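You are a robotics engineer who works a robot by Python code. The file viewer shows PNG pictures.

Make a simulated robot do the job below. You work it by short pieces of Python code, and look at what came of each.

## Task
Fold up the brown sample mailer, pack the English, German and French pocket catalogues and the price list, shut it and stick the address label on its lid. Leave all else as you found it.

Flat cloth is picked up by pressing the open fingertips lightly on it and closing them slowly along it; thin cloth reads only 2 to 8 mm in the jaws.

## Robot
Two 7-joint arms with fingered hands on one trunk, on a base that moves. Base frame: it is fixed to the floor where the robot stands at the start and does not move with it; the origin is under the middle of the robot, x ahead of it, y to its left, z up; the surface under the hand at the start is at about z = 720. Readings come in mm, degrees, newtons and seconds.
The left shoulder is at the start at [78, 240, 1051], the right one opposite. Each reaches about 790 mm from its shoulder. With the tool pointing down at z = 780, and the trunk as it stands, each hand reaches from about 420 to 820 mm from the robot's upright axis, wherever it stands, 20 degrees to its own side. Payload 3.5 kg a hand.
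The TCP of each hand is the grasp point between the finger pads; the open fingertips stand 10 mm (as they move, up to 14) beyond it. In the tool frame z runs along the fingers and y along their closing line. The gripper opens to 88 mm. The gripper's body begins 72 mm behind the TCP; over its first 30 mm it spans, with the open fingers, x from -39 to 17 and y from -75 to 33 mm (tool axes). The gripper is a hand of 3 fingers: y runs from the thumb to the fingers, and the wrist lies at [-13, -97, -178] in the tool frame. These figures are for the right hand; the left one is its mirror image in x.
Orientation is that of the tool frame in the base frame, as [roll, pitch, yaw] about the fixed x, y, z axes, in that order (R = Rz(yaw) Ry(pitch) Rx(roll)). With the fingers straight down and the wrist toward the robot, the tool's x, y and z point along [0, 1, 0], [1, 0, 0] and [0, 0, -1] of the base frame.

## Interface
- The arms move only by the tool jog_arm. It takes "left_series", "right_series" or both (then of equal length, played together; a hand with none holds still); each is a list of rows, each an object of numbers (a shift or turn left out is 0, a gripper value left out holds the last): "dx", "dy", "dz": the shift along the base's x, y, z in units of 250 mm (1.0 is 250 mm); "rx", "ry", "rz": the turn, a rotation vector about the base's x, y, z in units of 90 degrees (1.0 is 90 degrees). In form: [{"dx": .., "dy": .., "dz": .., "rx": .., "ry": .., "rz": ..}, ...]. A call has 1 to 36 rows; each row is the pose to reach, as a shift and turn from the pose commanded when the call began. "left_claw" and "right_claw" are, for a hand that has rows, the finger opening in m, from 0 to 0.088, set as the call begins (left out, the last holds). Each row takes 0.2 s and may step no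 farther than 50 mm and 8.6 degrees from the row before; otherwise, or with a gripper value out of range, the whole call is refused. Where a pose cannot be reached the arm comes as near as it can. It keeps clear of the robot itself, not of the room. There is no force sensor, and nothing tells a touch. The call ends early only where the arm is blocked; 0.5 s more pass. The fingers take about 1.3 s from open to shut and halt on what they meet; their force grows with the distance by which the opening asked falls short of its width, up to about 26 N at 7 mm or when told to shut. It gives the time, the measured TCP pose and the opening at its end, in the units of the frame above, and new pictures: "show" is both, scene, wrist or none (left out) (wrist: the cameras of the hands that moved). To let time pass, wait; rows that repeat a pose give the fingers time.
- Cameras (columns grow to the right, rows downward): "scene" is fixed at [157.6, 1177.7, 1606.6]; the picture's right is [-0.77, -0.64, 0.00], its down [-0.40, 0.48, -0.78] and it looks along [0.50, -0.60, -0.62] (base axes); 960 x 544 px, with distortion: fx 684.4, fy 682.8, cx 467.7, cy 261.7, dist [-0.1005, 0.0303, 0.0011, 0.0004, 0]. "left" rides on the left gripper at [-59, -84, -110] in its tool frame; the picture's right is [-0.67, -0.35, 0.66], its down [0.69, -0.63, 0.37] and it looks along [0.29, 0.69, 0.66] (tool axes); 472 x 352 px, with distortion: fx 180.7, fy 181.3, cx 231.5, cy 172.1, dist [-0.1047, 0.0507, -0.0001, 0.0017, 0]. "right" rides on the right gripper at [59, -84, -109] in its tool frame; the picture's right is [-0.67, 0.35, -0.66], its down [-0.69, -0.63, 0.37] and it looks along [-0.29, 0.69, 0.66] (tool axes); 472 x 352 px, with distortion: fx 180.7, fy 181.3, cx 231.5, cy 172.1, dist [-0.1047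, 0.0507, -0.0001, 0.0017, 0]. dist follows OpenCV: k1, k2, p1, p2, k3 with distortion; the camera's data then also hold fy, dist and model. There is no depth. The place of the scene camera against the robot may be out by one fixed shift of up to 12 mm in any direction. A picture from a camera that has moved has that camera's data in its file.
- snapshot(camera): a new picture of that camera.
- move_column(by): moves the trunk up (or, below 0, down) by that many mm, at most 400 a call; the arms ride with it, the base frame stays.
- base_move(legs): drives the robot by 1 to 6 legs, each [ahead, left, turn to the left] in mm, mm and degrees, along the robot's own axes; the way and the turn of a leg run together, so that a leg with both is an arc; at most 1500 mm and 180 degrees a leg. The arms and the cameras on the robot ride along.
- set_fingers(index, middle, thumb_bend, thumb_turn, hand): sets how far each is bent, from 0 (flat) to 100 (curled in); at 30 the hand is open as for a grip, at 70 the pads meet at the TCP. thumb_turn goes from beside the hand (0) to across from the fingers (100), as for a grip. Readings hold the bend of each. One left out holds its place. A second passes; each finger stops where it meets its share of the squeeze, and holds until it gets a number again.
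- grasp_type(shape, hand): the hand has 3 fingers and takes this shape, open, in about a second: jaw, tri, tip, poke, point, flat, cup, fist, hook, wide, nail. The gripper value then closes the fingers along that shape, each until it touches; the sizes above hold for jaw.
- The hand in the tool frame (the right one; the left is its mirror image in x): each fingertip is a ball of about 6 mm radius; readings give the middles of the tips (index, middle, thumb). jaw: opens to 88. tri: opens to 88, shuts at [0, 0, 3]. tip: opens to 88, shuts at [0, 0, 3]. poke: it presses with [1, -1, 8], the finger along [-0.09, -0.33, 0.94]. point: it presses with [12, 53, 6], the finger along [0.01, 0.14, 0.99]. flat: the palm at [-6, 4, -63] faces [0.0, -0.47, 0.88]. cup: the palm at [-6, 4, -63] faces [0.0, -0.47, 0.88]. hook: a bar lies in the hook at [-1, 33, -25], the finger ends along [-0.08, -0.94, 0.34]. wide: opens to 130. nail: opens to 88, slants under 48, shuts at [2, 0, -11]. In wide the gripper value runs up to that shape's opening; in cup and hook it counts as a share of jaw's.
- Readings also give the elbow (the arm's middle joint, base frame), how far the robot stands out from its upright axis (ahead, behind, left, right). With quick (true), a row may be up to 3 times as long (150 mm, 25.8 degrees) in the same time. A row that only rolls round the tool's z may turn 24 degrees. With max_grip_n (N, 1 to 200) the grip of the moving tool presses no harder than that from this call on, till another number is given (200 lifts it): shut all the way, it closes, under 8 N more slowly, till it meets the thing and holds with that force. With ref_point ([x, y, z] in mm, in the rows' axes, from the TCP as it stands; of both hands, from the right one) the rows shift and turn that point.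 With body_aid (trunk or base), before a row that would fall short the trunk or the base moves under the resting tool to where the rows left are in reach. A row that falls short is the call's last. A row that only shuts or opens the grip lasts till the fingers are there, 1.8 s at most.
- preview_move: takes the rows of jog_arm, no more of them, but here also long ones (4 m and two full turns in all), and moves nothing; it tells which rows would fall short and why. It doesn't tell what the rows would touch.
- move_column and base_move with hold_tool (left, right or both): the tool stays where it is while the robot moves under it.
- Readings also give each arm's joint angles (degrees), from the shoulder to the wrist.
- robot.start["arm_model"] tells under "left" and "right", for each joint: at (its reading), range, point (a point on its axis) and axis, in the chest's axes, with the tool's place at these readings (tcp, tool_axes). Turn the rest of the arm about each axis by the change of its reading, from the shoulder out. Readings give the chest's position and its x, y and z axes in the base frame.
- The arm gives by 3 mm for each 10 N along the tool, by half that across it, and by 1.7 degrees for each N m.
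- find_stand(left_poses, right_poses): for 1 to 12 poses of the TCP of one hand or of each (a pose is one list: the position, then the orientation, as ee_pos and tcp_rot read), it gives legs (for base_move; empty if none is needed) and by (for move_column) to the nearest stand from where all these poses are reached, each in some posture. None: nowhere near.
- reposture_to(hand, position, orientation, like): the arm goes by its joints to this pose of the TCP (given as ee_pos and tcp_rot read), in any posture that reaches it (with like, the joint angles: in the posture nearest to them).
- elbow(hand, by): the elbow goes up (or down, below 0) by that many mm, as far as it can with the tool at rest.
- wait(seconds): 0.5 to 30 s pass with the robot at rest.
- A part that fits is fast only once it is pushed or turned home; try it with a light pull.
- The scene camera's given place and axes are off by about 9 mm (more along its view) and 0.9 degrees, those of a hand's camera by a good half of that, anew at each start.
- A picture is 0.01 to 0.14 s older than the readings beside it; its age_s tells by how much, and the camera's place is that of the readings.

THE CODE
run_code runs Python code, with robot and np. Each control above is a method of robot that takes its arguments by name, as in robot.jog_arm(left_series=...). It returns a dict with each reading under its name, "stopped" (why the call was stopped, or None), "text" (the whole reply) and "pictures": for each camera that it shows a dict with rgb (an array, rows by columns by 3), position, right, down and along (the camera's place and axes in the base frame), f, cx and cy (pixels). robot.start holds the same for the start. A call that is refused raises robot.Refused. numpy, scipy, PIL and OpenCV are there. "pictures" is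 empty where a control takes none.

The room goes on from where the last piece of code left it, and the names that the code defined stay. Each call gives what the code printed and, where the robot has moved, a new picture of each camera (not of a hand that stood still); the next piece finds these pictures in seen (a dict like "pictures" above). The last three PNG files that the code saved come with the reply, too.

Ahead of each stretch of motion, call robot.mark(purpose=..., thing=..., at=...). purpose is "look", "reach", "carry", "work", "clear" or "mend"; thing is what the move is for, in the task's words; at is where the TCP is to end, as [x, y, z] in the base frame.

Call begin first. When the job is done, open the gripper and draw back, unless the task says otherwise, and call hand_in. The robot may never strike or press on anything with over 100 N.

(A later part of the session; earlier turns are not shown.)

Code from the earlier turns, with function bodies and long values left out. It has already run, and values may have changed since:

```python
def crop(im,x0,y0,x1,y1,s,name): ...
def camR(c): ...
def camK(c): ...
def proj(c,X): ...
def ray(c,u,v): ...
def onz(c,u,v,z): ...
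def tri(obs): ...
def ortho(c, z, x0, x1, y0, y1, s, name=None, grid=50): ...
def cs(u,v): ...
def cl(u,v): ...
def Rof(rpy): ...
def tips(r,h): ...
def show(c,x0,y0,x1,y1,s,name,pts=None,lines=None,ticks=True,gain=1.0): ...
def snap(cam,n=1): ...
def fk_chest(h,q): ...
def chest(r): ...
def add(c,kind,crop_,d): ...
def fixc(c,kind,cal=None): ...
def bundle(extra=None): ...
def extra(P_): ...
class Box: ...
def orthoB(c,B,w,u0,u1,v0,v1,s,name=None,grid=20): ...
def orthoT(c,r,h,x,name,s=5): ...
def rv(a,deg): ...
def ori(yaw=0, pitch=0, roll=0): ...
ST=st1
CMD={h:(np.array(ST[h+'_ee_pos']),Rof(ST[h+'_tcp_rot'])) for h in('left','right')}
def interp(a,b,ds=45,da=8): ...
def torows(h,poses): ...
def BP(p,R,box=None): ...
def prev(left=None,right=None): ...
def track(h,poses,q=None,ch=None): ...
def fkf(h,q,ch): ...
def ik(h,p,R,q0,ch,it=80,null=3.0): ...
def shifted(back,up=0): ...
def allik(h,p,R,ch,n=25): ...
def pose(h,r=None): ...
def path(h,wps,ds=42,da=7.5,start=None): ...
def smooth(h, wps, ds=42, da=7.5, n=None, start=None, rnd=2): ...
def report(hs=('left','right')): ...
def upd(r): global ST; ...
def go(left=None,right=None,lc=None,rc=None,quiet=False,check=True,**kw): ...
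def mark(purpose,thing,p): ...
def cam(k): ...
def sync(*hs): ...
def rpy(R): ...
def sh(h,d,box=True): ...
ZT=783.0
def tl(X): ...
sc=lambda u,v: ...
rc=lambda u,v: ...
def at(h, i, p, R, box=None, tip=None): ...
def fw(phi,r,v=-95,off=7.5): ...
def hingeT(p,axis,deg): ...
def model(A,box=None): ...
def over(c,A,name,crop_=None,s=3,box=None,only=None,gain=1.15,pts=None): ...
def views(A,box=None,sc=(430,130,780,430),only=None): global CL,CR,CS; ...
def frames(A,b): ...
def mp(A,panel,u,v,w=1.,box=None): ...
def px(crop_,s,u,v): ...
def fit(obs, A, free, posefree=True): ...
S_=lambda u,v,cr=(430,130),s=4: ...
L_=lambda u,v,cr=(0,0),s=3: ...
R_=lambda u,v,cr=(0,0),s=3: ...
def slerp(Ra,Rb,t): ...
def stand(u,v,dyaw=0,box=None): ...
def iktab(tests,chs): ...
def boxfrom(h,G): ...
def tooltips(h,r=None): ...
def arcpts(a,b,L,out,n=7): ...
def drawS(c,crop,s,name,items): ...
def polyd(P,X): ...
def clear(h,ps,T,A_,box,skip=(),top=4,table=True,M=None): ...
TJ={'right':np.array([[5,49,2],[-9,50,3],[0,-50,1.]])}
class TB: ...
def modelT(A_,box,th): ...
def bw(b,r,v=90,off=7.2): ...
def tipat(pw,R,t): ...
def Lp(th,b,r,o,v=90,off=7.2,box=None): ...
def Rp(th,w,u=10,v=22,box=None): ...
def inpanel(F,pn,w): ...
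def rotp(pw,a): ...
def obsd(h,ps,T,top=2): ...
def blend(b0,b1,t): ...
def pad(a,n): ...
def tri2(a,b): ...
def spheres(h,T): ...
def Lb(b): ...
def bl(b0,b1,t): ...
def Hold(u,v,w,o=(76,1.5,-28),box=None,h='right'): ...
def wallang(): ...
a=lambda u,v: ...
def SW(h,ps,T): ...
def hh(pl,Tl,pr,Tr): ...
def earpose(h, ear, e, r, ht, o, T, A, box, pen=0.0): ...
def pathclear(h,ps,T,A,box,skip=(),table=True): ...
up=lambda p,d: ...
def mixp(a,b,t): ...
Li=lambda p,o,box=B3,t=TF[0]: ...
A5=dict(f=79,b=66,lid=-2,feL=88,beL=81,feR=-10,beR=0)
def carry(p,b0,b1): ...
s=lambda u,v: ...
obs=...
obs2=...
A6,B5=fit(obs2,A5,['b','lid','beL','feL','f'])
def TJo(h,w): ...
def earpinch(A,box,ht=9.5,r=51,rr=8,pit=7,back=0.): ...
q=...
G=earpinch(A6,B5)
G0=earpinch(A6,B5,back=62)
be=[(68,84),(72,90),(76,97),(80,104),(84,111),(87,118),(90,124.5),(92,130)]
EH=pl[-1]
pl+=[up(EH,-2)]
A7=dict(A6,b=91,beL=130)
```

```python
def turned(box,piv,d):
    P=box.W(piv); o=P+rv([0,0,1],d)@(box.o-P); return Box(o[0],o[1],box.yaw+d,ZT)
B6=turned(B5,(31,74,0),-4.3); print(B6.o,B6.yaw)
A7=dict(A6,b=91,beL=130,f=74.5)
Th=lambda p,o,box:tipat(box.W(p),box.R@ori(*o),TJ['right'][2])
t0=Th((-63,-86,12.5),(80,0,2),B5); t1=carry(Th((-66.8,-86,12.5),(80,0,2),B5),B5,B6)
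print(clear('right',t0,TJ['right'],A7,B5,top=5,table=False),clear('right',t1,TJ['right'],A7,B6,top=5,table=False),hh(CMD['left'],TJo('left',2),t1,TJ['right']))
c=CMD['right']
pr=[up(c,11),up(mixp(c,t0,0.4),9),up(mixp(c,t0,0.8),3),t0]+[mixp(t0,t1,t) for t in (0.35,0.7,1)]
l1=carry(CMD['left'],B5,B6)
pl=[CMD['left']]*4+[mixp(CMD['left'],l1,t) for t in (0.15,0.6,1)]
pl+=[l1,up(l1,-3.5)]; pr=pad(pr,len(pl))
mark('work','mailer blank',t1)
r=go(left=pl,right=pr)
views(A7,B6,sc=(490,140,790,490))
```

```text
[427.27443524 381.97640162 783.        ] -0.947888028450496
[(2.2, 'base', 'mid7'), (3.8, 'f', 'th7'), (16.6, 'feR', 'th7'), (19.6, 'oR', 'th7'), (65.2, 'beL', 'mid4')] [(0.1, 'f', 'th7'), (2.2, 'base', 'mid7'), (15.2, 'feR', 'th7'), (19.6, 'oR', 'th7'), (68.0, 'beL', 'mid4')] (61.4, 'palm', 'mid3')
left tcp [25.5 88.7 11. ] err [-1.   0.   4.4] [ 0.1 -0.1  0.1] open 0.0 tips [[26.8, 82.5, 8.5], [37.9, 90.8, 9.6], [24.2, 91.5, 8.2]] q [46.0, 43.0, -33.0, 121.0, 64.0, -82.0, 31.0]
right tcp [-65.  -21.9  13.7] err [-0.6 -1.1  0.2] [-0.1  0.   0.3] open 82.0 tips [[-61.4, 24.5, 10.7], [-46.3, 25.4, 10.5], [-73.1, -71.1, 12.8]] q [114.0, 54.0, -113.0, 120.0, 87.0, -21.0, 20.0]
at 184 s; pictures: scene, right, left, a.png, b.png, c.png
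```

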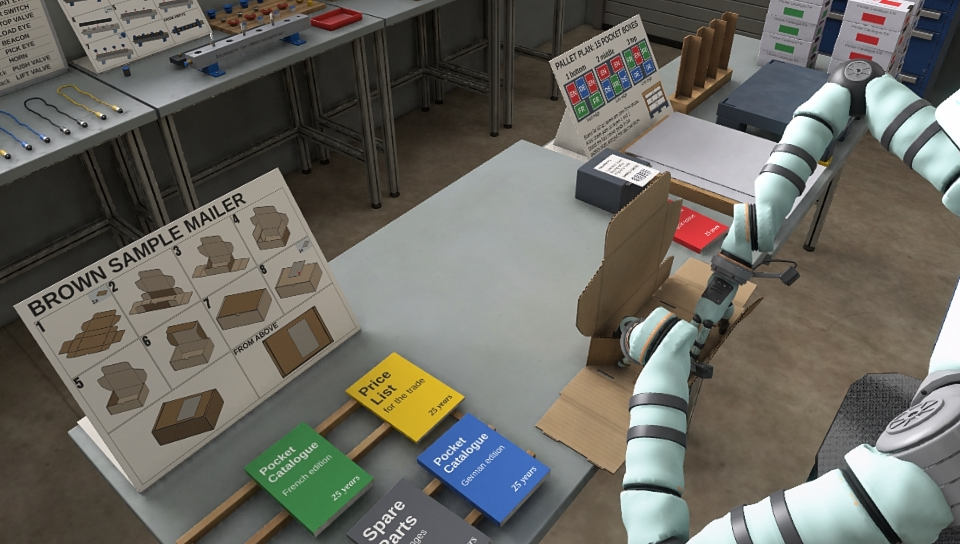

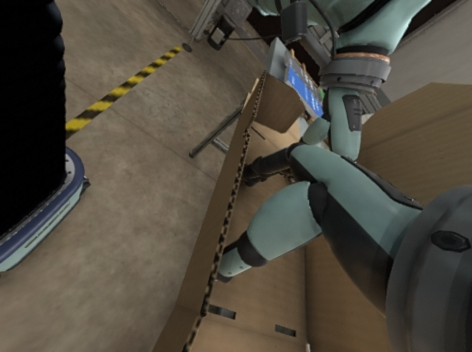

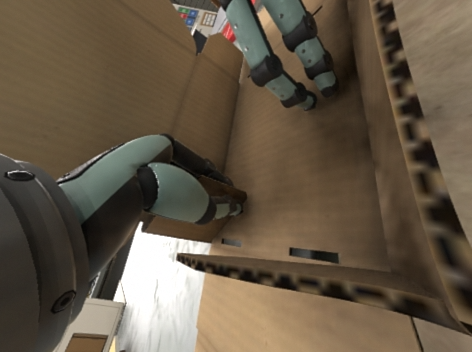

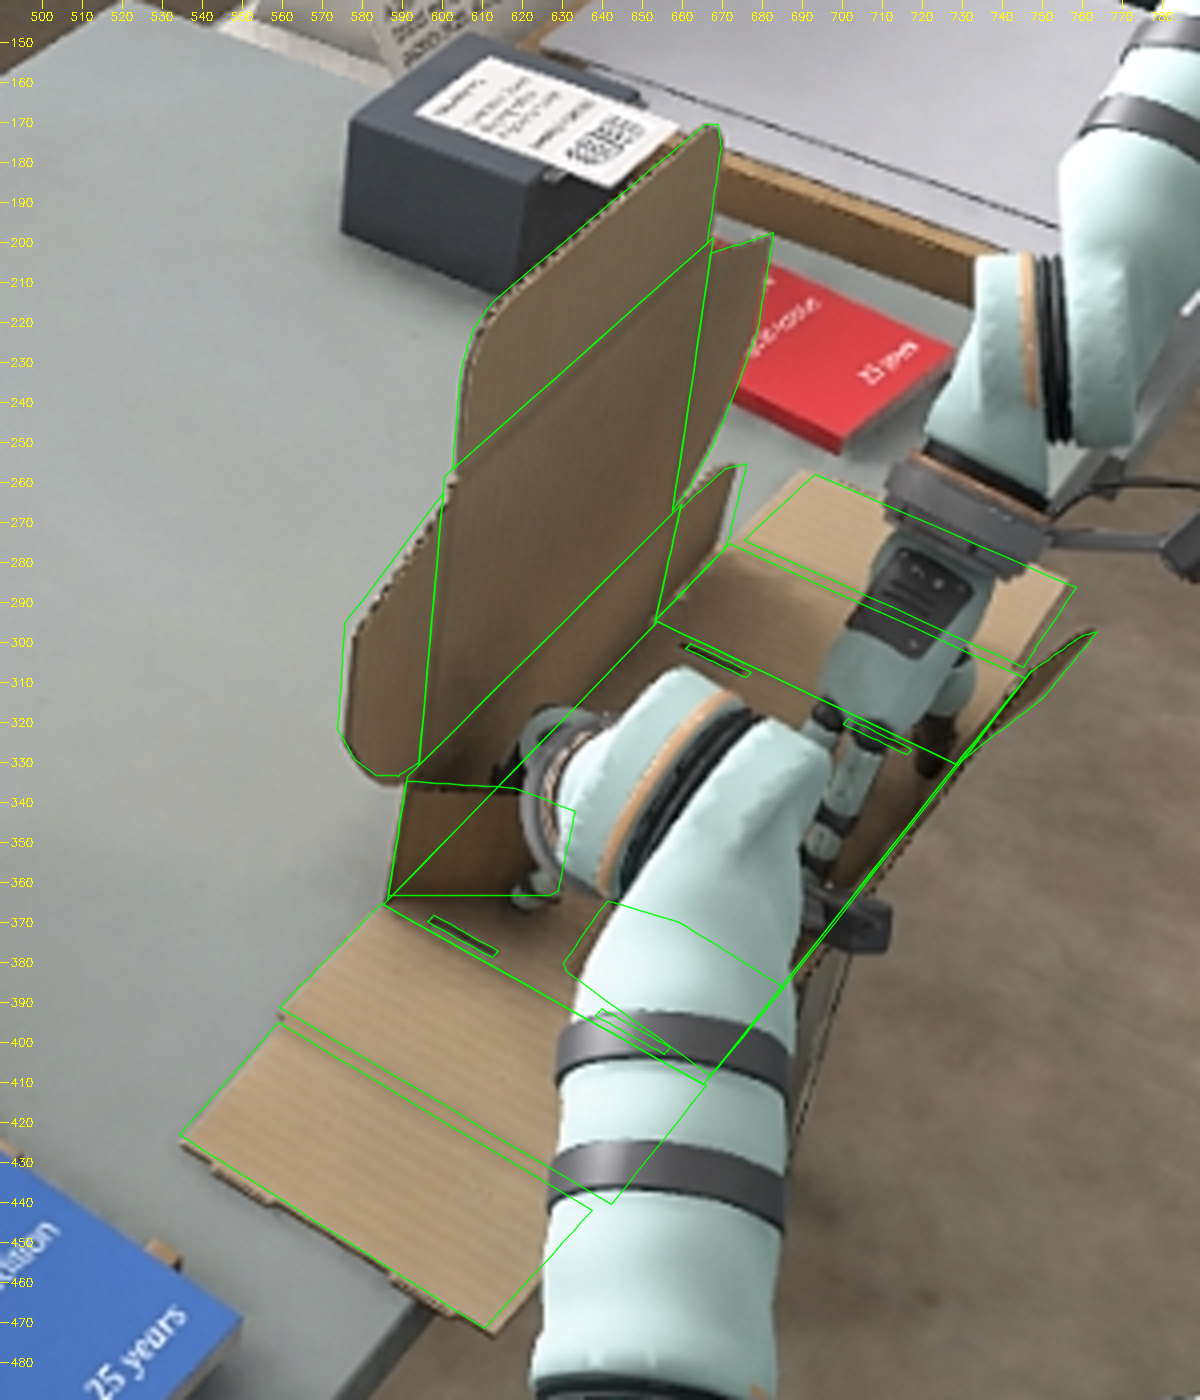

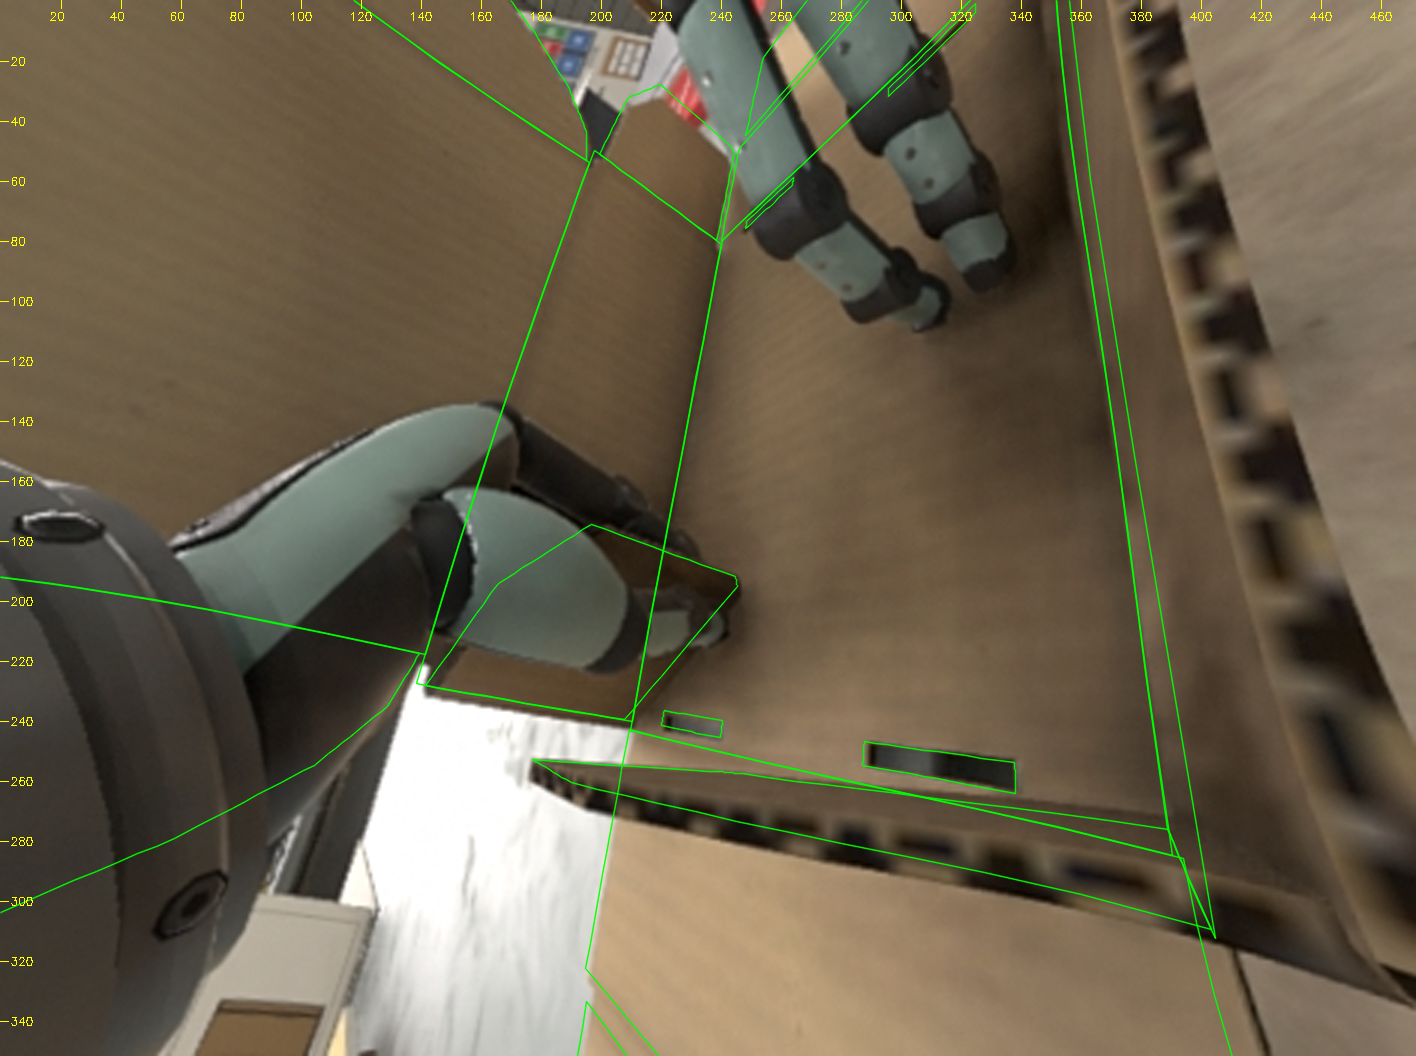

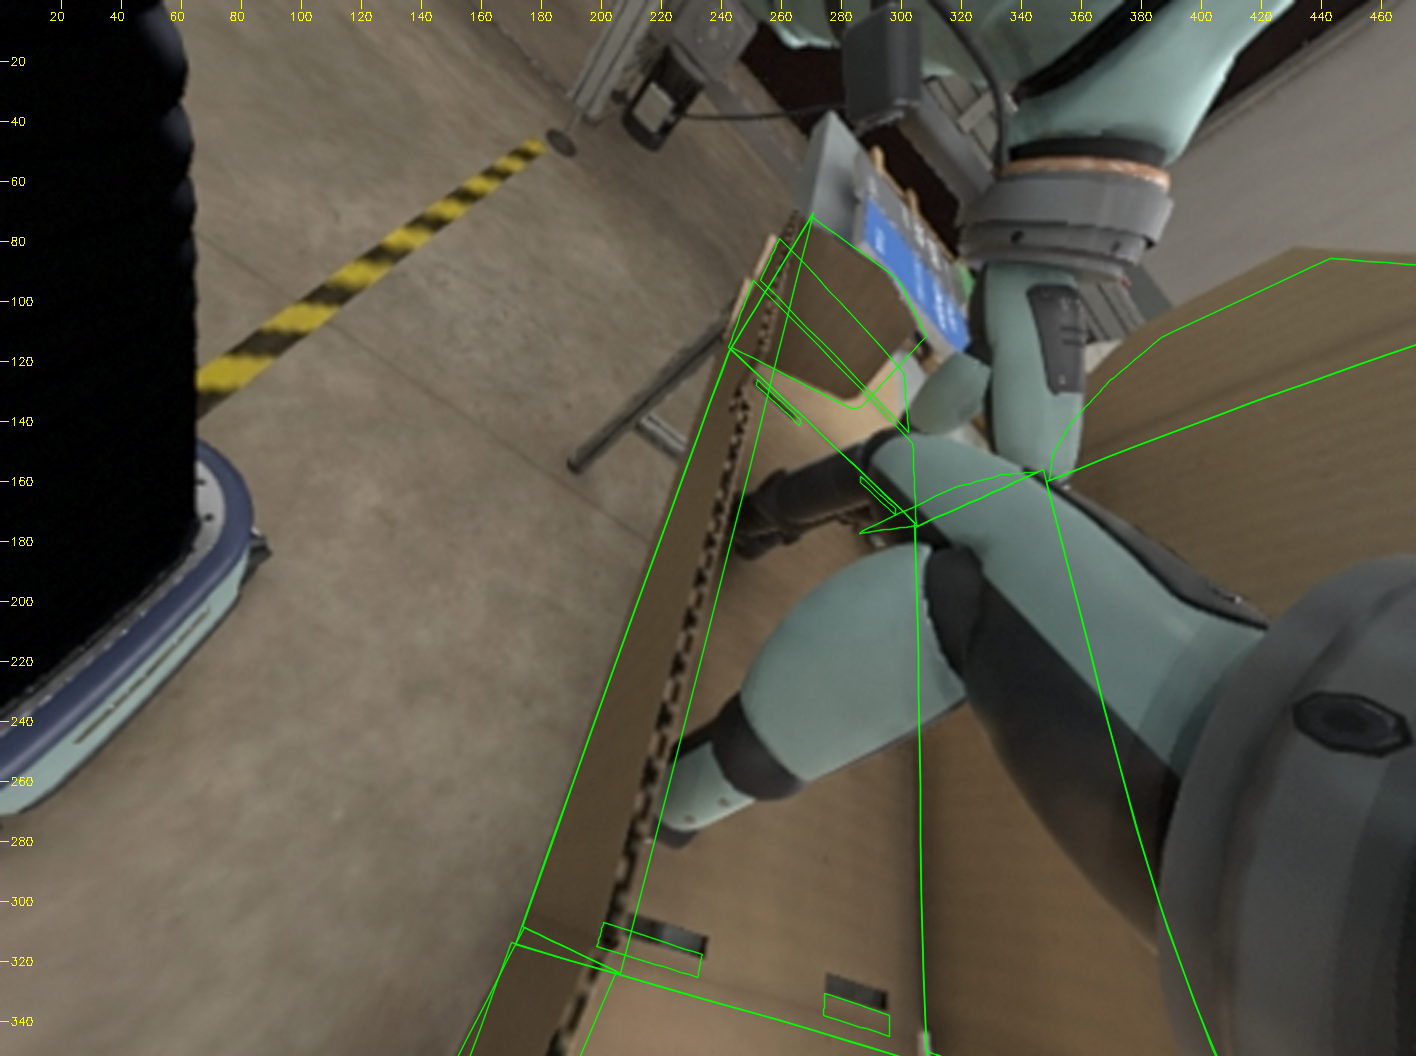

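```python
obs=[(*s(180,1142),'base',(65,252.5)),(*s(495,1335),'base',(-65,252.5)),(*s(803,469),'base',(65,-252.5)),(*s(1068,580),'base',(-65,-252.5)),(*s(433,919),'base',(52.5,104)),(*s(497,953),'base',(23,104)),(*s(680,646),'base',(52.5,-104)),
(*s(772,238),'lfR',(251,-159)),(*s(734,463),'beR',(122,-174)),(*s(403,783),'b',(140.5,101)),(*s(355,627),'lfL',(251,159)),
(*R_(826,985),'base',(23,-104)),(*R_(886,1001),'base',(52.5,-104)),(*R_(706,947),'base',(-23,-104)),(*R_(795,212),'f',(-139.5,107)),(*R_(845,400),'feL',(-75,174)),
(*L_(866,754),'base',(-23,104)),(*L_(1014,777),'base',(-52.5,104)),(*L_(1125,0),'f',(-139.5,107),(-139.5,-107)),(*L_(1416,900),'f',(-139.5,107),(-139.5,-107))]
A8,B7=fit(obs,A7,['b','lid','feL','f'])
TC=TJo('right',0)
q=ST['right_joint angles']
for ear,rows in (('beR',[(0,44,26,(90,40,0)),(25,45,26,(90,40,0)),(50,47,26,(90,40,0)),(75,49,26,(90,40,0)),(100,50,26,(88,40,0)),(125,52,25,(84,40,0)),(145,52,25,(80,40,0)),(160,52,25,(76,40,0))]),
                 ('feR',[(-10,44,26,(88,40,0)),(25,44,26,(88,40,0)),(50,45,26,(88,40,0)),(75,47,26,(88,40,0)),(100,48,26,(90,40,0)),(125,50,25,(94,40,0)),(145,52,25,(98,40,0)),(160,52,25,(102,40,0))])):
  for e,r_,ht,o in rows:
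    Ab=dict(A8,beR=88) if ear=='feR' else A8
    ps,A_,nm,loc=earpose('right',ear,e,r_,ht,o,TC,Ab,B7)
    q,er,_=ik('right',*ps,q,chest(ST))
    print(ear,e,B7.L(ps[0]).round(),nm,loc.round(),round(er,1),q.round(),clear('right',ps,TC,A_,B7,skip=(ear,),top=3),obsd('right',ps,TC))
```

```text
shift [-5.5 16.8 -0. ] pose [427.5 383.8 783. ] -0.0 {'b': np.float64(88.8), 'lid': np.float64(1.9), 'feL': np.float64(80.5), 'f': np.float64(72.1)} res [1.3 0.5 1.6 1.7 1.7 2.  0.5 0.9 0.2 5.2 2.7 2.1 3.2 2.4 3.8 6.7 1.1 1.5 0.4 0.3]
beR 0 [  86. -158.   25.] idx4 [ 126. -159.   -7.] 0.1 [  48.   28.   -1.   70.  137. -107.  -42.] [(12.0, 'table', 'th7'), (14.8, 'oR', 'th7'), (25.3, 'iR', 'th6')] [(34.6, 'english', 'cam'), (71.8, 'label', 'wrist')]
beR 25 [  63. -160.   25.] idx7 [  97. -155.   -6.] 0.1 [  44.   30.   -2.   77.  138. -104.  -41.] [(10.5, 'oR', 'th7'), (12.5, 'table', 'th7'), (19.7, 'iR', 'th6')] [(38.2, 'english', 'flange'), (94.5, 'label', 'wrist')]
beR 50 [  41. -153.   26.] idx7 [  97. -160.   -6.] 0.1 [ 40.  32.  -4.  84. 137. -99. -41.] [(10.9, 'oR', 'th7'), (12.9, 'table', 'th7'), (24.2, 'lfR', 'mid2')] [(38.7, 'english', 'flange'), (116.0, 'label', 'wrist')]
beR 75 [  24. -135.   26.] mid5 [ 120. -149.   -7.] 0.1 [ 38.  32.  -6.  90. 135. -95. -40.] [(11.2, 'oR', 'th7'), (13.2, 'table', 'th7'), (25.4, 'base', 'idx7')] [(40.6, 'english', 'fl2'), (132.1, 'label', 'wrist')]
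beR 100 [  18. -116.   26.] mid5 [ 120. -151.   -7.] 0.1 [ 36.  31.  -7.  94. 130. -89. -40.] [(11.4, 'oR', 'th7'), (13.4, 'table', 'th7'), (13.9, 'base', 'th7')] [(43.9, 'english', 'fl2'), (145.2, 'label', 'wrist')]
beR 125 [ 19. -95.  25.] mid5 [ 119. -155.   -7.] 0.1 [ 35.  30. -10.  98. 123. -81. -39.] [(10.3, 'base', 'th7'), (12.3, 'table', 'th7'), (14.0, 'oR', 'th7')] [(49.4, 'english', 'wrist'), (159.6, 'label', 'wrist')]
beR 145 [ 27. -79.  25.] mid5 [ 119. -156.   -7.] 0.1 [ 35.  29. -12. 100. 117. -74. -38.] [(10.2, 'base', 'th7'), (12.2, 'table', 'th7'), (22.4, 'oR', 'th6')] [(51.3, 'english', 'wrist'), (167.4, 'label', 'wrist')]
beR 160 [ 36. -69.  25.] mid5 [ 119. -157.   -7.] 0.1 [ 35.  29. -13. 100. 111. -68. -36.] [(10.0, 'base', 'th7'), (12.0, 'table', 'th7'), (16.9, 'b', 'mid5')] [(53.8, 'english', 'wrist'), (173.6, 'label', 'wrist')]
feR -10 [-115. -152.   13.] mid3 [-135. -150.   -7.] 0.1 [ 11.  42.  -5. 120. 133. -79. -45.] [(29.9, 'oR', 'mid7'), (33.9, 'f', 'mid4'), (44.7, 'base', 'mid7')] [(127.1, 'english', 'wrist'), (276.8, 'label', 'wrist')]
feR 25 [ -84. -164.   23.] mid4 [-126. -158.   -7.] 0.1 [ 16.  41.  -3. 114. 136. -84. -42.] [(12.5, 'oR', 'th7'), (21.5, 'iR', 'th6'), (40.9, 'f', 'mid6')] [(105.4, 'english', 'wrist'), (246.4, 'label', 'wrist')]
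feR 50 [ -61. -158.   31.] mid4 [-126. -165.   -7.] 0.1 [ 21.  40.  -4. 111. 136. -85. -40.] [(15.8, 'oR', 'th7'), (25.5, 'iR', 'th6'), (39.7, 'f', 'idx7')] [(91.7, 'english', 'wrist'), (223.5, 'label', 'wrist')]
feR 75 [ -41. -139.   37.] mid5 [-117. -167.   -7.] 0.1 [ 26.  38.  -6. 109. 133. -84. -38.] [(21.9, 'oR', 'th7'), (23.9, 'table', 'th7'), (35.2, 'beR', 'mid6')] [(83.2, 'english', 'wrist'), (205.5, 'label', 'wrist')]
feR 100 [ -35. -114.   39.] mid6 [-106. -166.   -6.] 0.1 [ 30.  36.  -9. 107. 131. -84. -37.] [(23.7, 'beR', 'mid7'), (24.1, 'oR', 'th7'), (24.8, 'base', 'th7')] [(77.0, 'english', 'wrist'), (192.8, 'label', 'wrist')]
feR 125 [-36. -94.  37.] idx7 [ -98. -151.   -6.] 0.1 [ 33.  35. -13. 105. 132. -85. -38.] [(22.5, 'base', 'th7'), (24.5, 'table', 'th7'), (25.2, 'oR', 'th7')] [(69.5, 'english', 'wrist'), (182.6, 'label', 'wrist')]
feR 145 [-42. -78.  35.] idx7 [ -98. -154.   -6.] 0.1 [ 35.  34. -15. 103. 134. -87. -39.] [(20.3, 'base', 'th7'), (22.3, 'table', 'th7'), (25.8, 'f', 'idx7')] [(64.8, 'english', 'wrist'), (179.1, 'label', 'wrist')]
feR 160 [-51. -70.  32.] idx7 [ -98. -155.   -6.] 0.1 [ 37.  33. -18. 102. 136. -89. -40.] [(16.1, 'f', 'idx7'), (17.2, 'base', 'th7'), (33.5, 'oR', 'th5')] [(61.9, 'english', 'wrist'), (177.8, 'label', 'wrist')]
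at 184 s; pictures: none, as the robot has not moved
```

```python
B7=Box(427.7,383,-0.2,ZT); A8=dict(A8,b=90,lid=0,f=71,feL=82)
rowsB=[(0,42,27,(88,30,0)),(22,44,27,(88,34,0)),(44,46,26,(88,38,0)),(66,48,26,(88,42,0)),(88,50,25,(87,44,0)),(108,51,25,(85,45,0)),(126,52,25,(83,45,0)),(142,52,25,(80,45,0)),(154,52,25,(77,45,0)),(161,52,25,(76,45,0))]
EB=[earpose('right','beR',e,r_,ht,o,TC,A8,B7)[0] for e,r_,ht,o in rowsB]
P=lambda p,o,box=None:BP(p,ori(*o),box or B7)
pre=(EB[0][0]+B7.R@np.array([9,-4,1.]),EB[0][1])
tr=smooth('right',[P((-35,-55,22),(84,4,0)),P((5,-150,32),(86,18,0)),P((45,-205,32),(88,26,0)),P((98,-208,30),(88,28,0)),pre])
print(len(tr),[B7.L(p[0]).round().tolist() for p in tr])
ops=np.clip(88-np.arange(1,len(tr)+1)*0.2/1.3*88+15,0,88)
print([clear('right',p,TJo('right',w),A8,B7,top=1)[0] for p,w in zip(tr,ops)])
print([obsd('right',p,TC)[0] for p in tr+EB])
print([round(B7.L(p[0]+p[1]@np.array([-13,-97,-178.]))[2]) for p in tr+EB])
print(prev(right=tr+EB)); print(ST['right_elbow'] if 'right_elbow' in ST else [k for k in ST])
CS=cam('scene');show(CS,560,60,900,300,4,'a.png')
```

```text
8 [[-43.0, -50.0, 19.0], [-23.0, -85.0, 25.0], [-6.0, -123.0, 29.0], [13.0, -159.0, 32.0], [37.0, -191.0, 32.0], [74.0, -207.0, 31.0], [95.0, -180.0, 29.0], [93.0, -160.0, 28.0]]
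[(5.2, 'base', 'th7'), (6.9, 'oR', 'th7'), (7.7, 'oR', 'th7'), (9.0, 'iR', 'th7'), (9.8, 'iR', 'th7'), (8.0, 'beR', 'idx6'), (11.7, 'beR', 'idx5'), (9.1, 'beR', 'idx4')]
[(184.1, 'english', 'fl2'), (147.0, 'english', 'fl2'), (115.5, 'english', 'flange'), (89.1, 'english', 'flange'), (60.0, 'english', 'th2'), (46.3, 'english', 'th4'), (58.1, 'english', 'th2'), (60.8, 'english', 'flange'), (60.1, 'english', 'flange'), (51.6, 'english', 'flange'), (42.4, 'english', 'flange'), (34.7, 'english', 'fl2'), (32.2, 'english', 'fl2'), (32.5, 'english', 'wrist'), (34.5, 'english', 'wrist'), (36.4, 'english', 'wrist'), (38.3, 'english', 'wrist'), (38.0, 'english', 'wrist')]
[192, 187, 178, 168, 155, 145, 137, 134, 133, 120, 106, 92, 84, 81, 81, 81, 81, 81]
every row is in reach
right fingertips at the last pose, as now bent (base frame): [[468.0, 349.0, 836.0], [483.0, 348.0, 839.0], [457.0, 280.0, 769.0]]
[323.0, 12.8, 1142.4]
at 184 s; pictures: scene, a.png
```

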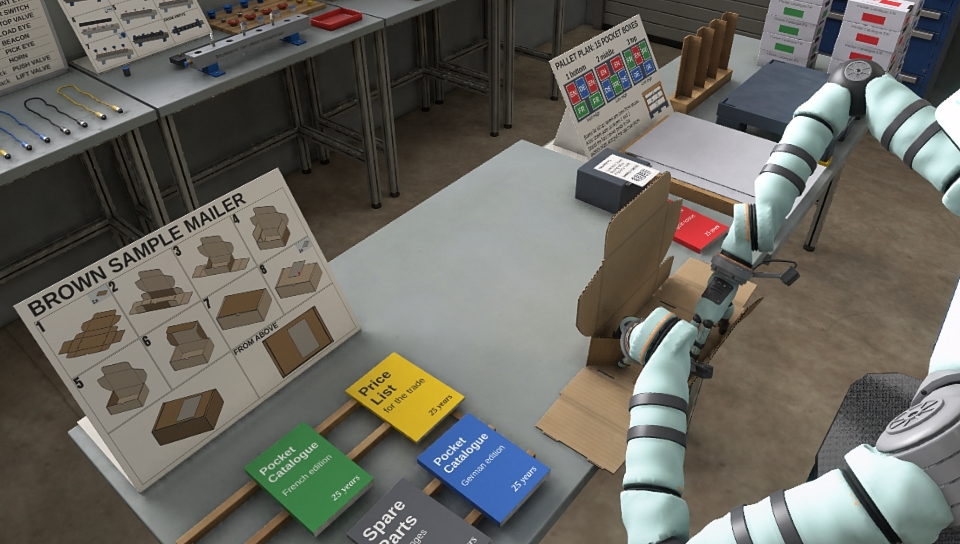

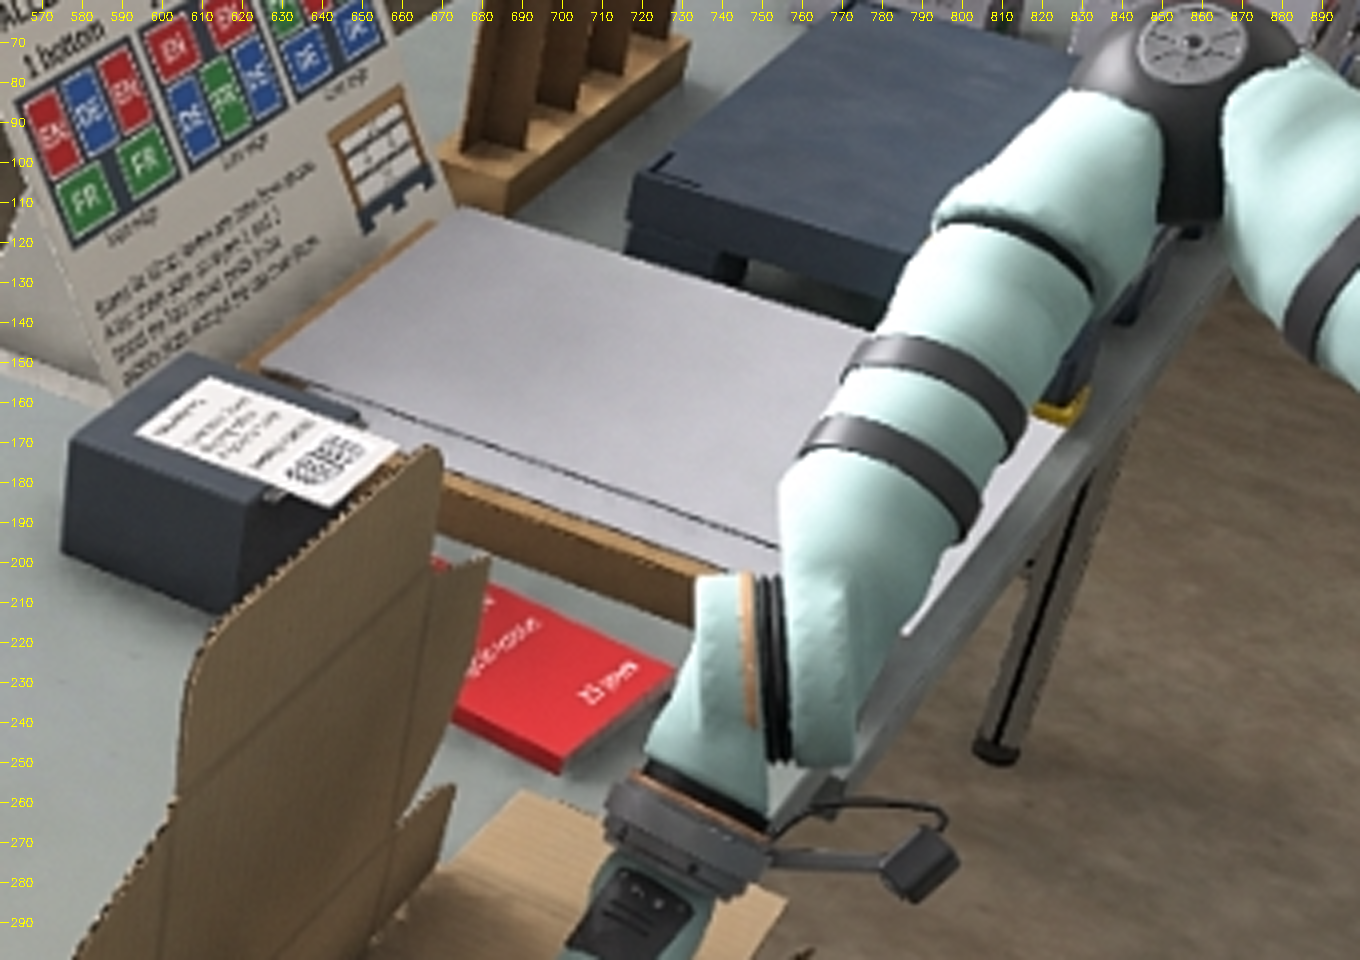

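```python
tr=smooth('right',[P((-35,-55,28),(84,3,0)),P((5,-150,40),(86,15,0)),P((45,-210,38),(88,25,0)),P((99,-213,32),(88,28,0)),pre])
mark('work','back right ear of the mailer',EB[-1])
r=go(right=tr+EB,rc=2)
report(['left'])
views(dict(A8,beR=158),B7,sc=(490,140,790,490))
```

```text
right tcp [ 27.6 -57.1  27.9] err [-3.9 -4.5  4.4] [ 0.1 -0.1 -0.5] open 8.2 tips [[28.8, -35.4, 44.9], [32.7, -70.9, 21.5], [24.6, -54.3, 37.1]] q [38.0, 43.0, -27.0, 101.0, 126.0, -47.0, -53.0]
left tcp [26.2 91.3 10.1] err [-0.3  2.6  3.5] [ 0.6 -0.3  0.4] open 0.0 tips [[26.9, 84.1, 6.7], [34.1, 93.1, 8.4], [24.1, 95.6, 5.4]] q [47.0, 43.0, -33.0, 121.0, 64.0, -82.0, 32.0]
at 188 s; pictures: scene, right, left, a.png, b.png, c.png
```

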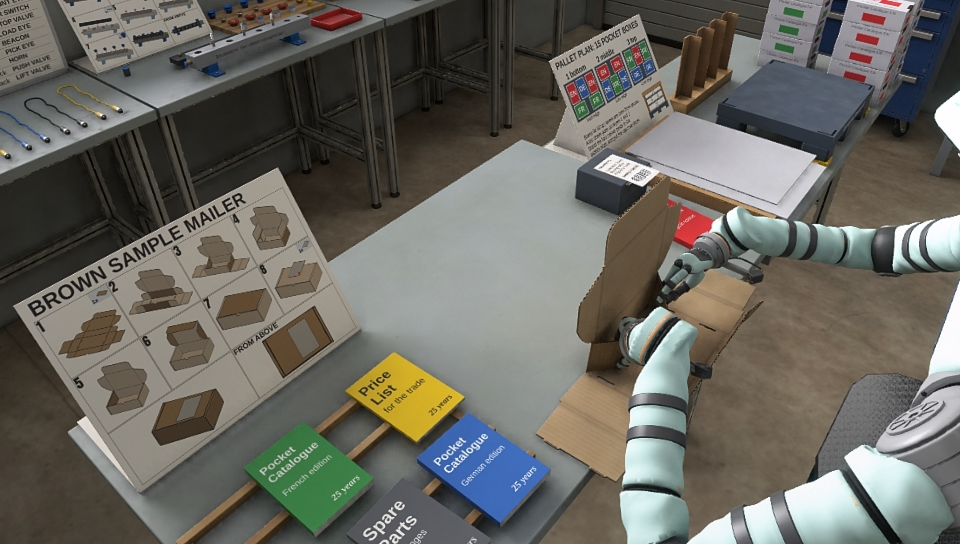

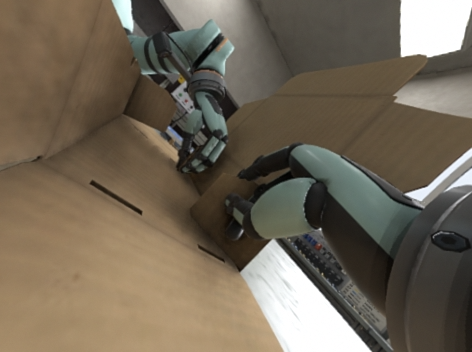

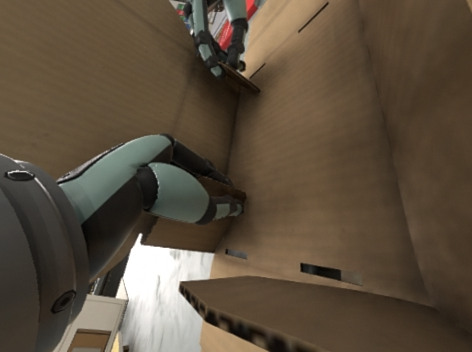

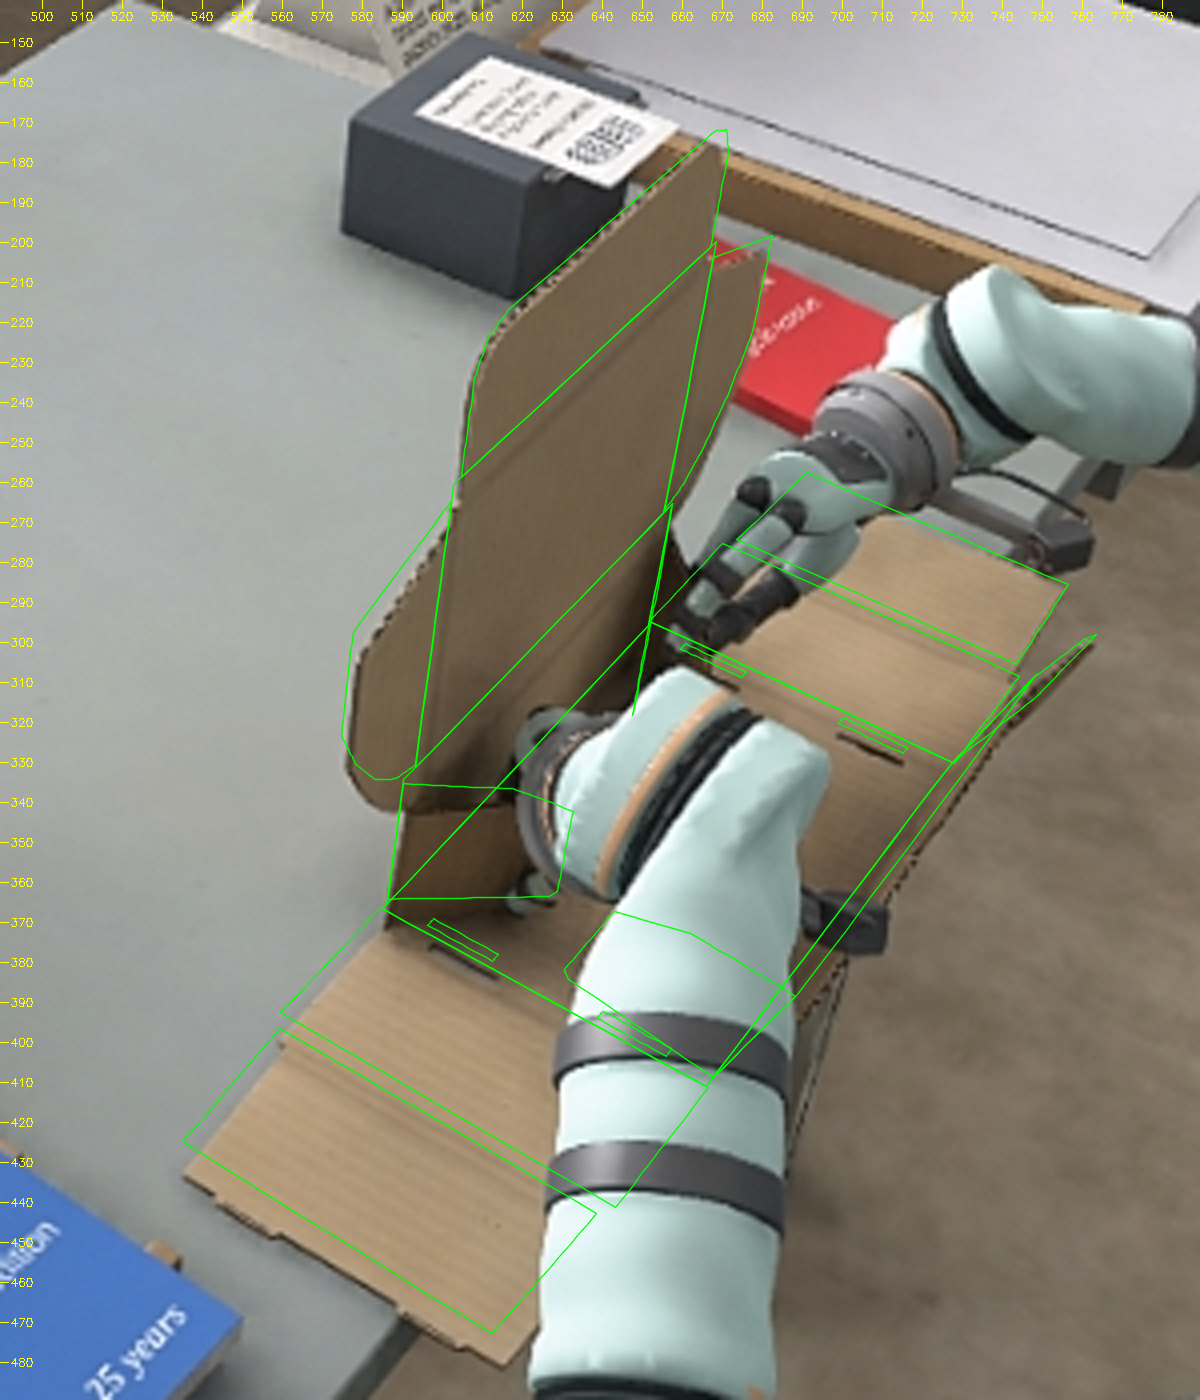

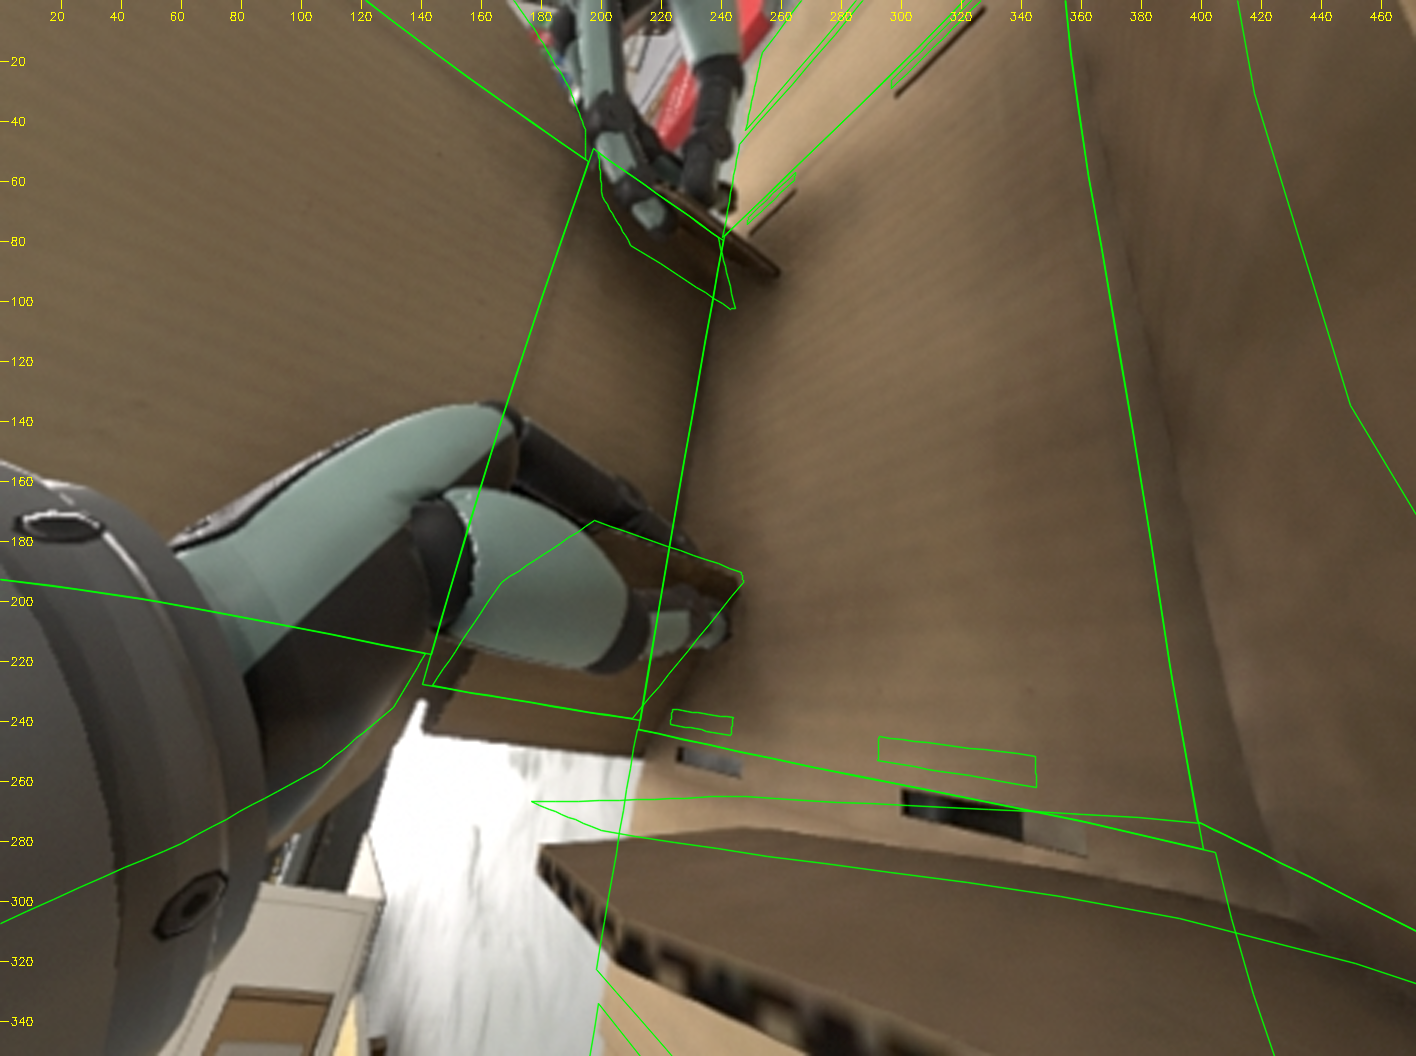

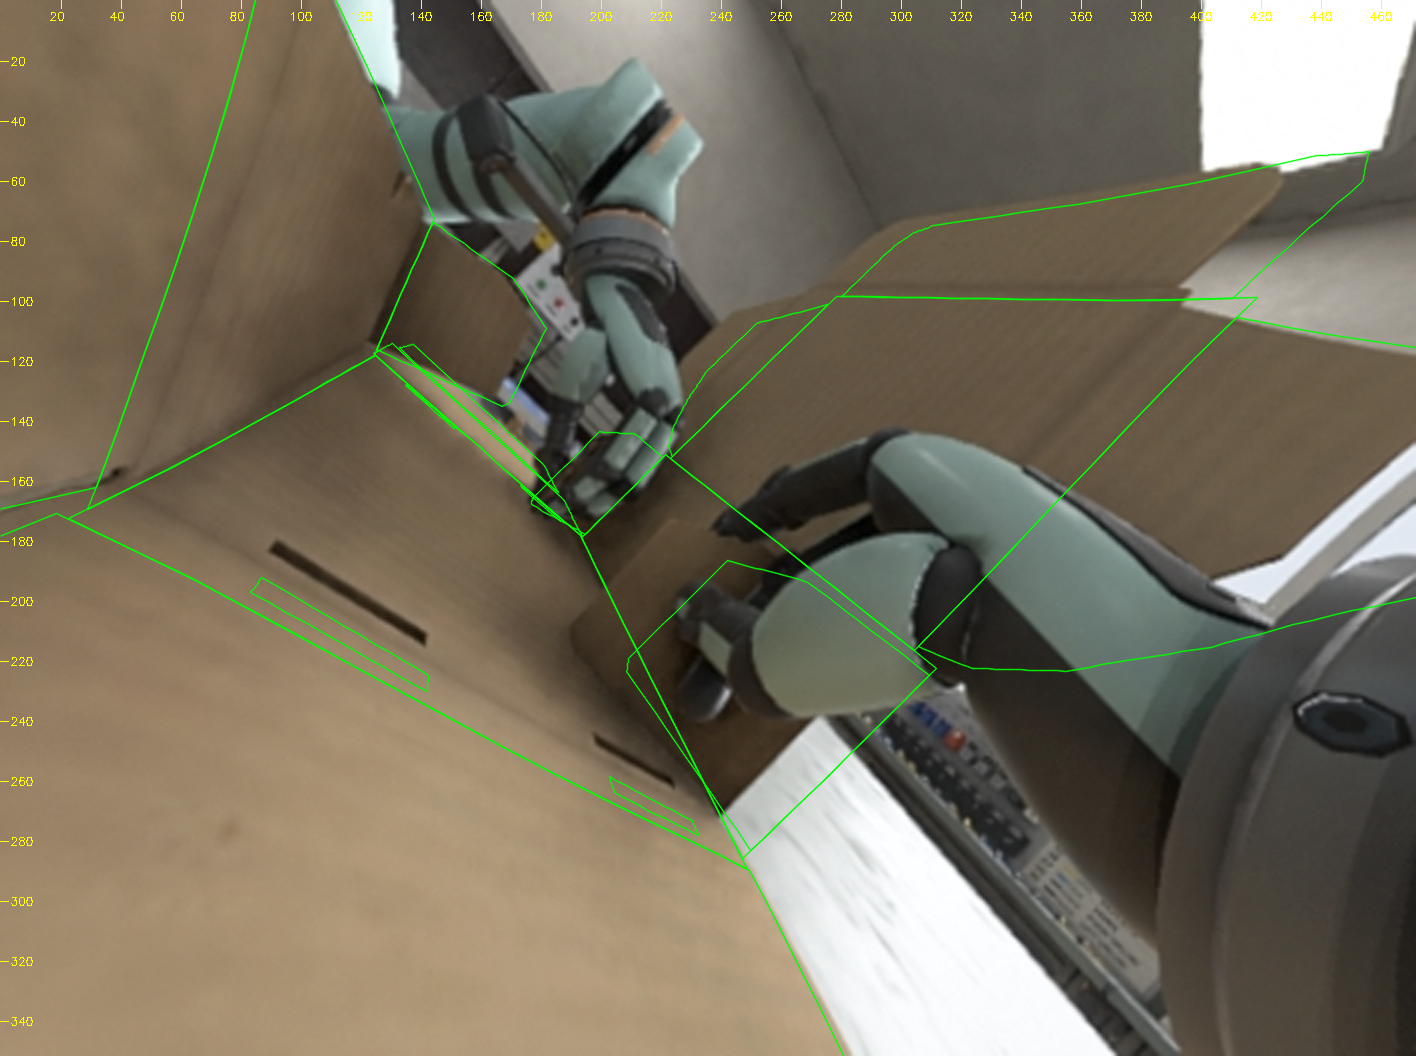

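```python
print([k for k in ST if 'right' in k]); print(ST.get('right_finger bends',None))
mark('mend','back right ear of the mailer',CMD['right'])
r=upd(robot.set_fingers(index=28,hand='right'))
print(r['text'][:1500])
report()
views(dict(A8,beR=140),Box(424,390,0,ZT),sc=(490,140,790,490))
```

```text
['right_ee_pos', 'right_tcp_rot', 'right_gripper_width', 'right_shape', 'right_bend', 'right_fingertips', 'right_joint angles', 'right_elbow', "right joints allow a turn about the tool's z of"]
None
t: 190.2
left_ee_pos: [459.5, 457.4, 794.7]
left_tcp_rot: [171.7, -9.9, 39.6]
left_gripper_width: 0.0
left_shape: jaw
left_bend: [70.0, 71.0, 70.0, 100.0]
left_fingertips: [[-4.6, 7.0, 2.9], [8.9, 4.1, 2.6], [-0.4, -2.9, 1.3]]
left_joint angles: [46.5, 42.8, -33.1, 121.1, 64.4, -82.3, 31.8]
left_elbow: [224.5, 772.3, 860.5]
right_ee_pos: [463.1, 313.6, 804.9]
right_tcp_rot: [134.9, 0.2, 166.0]
right_gripper_width: 20.8
right_shape: fingers
right_bend: [29.0, 76.0, 95.0, 98.0]
right_fingertips: [[3.0, 52.6, 1.1], [-7.9, -11.8, -2.3], [4.0, 18.7, -10.4]]
right_joint angles: [38.0, 41.7, -27.0, 99.9, 126.7, -47.9, -54.4]
right_elbow: [189.5, -37.8, 838.0]
trunk travel left (down, up): [-138.0, 317.0]
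robot x, y, heading: [-55.0, 366.3, 0.0]
stands out: [546.0, 260.0, 476.0, 485.0]
chest position: [-4.4, 371.0, 1054.1]
chest axes: [[0.9649, -0.0001, -0.2626], [0.0, 1.0, -0.0004], [0.2626, 0.0004, 0.9649]]
left tcp [26.5 90.4 11.7] err [0.  1.7 5.1] [ 0.2 -0.3  0.3] open 0.0 tips [[27.9, 82.1, 9.1], [36.3, 92.8, 11.3], [24.7, 92.4, 10.0]] q [46.0, 43.0, -33.0, 121.0, 64.0, -82.0, 32.0]
right tcp [ 30.1 -53.4  21.9] err [-1.4 -0.8 -1.6] [ 0.  -0.2  0.2] open 20.8 tips [[36.2, -15.9, 58.4], [35.4, -65.0, 15.2], [27.6, -46.8, 42.5]] q [38.0, 42.0, -27.0, 100.0, 127.0, -48.0, -54.0]
at 190 s; pictures: scene, right, a.png, b.png, c.png
```

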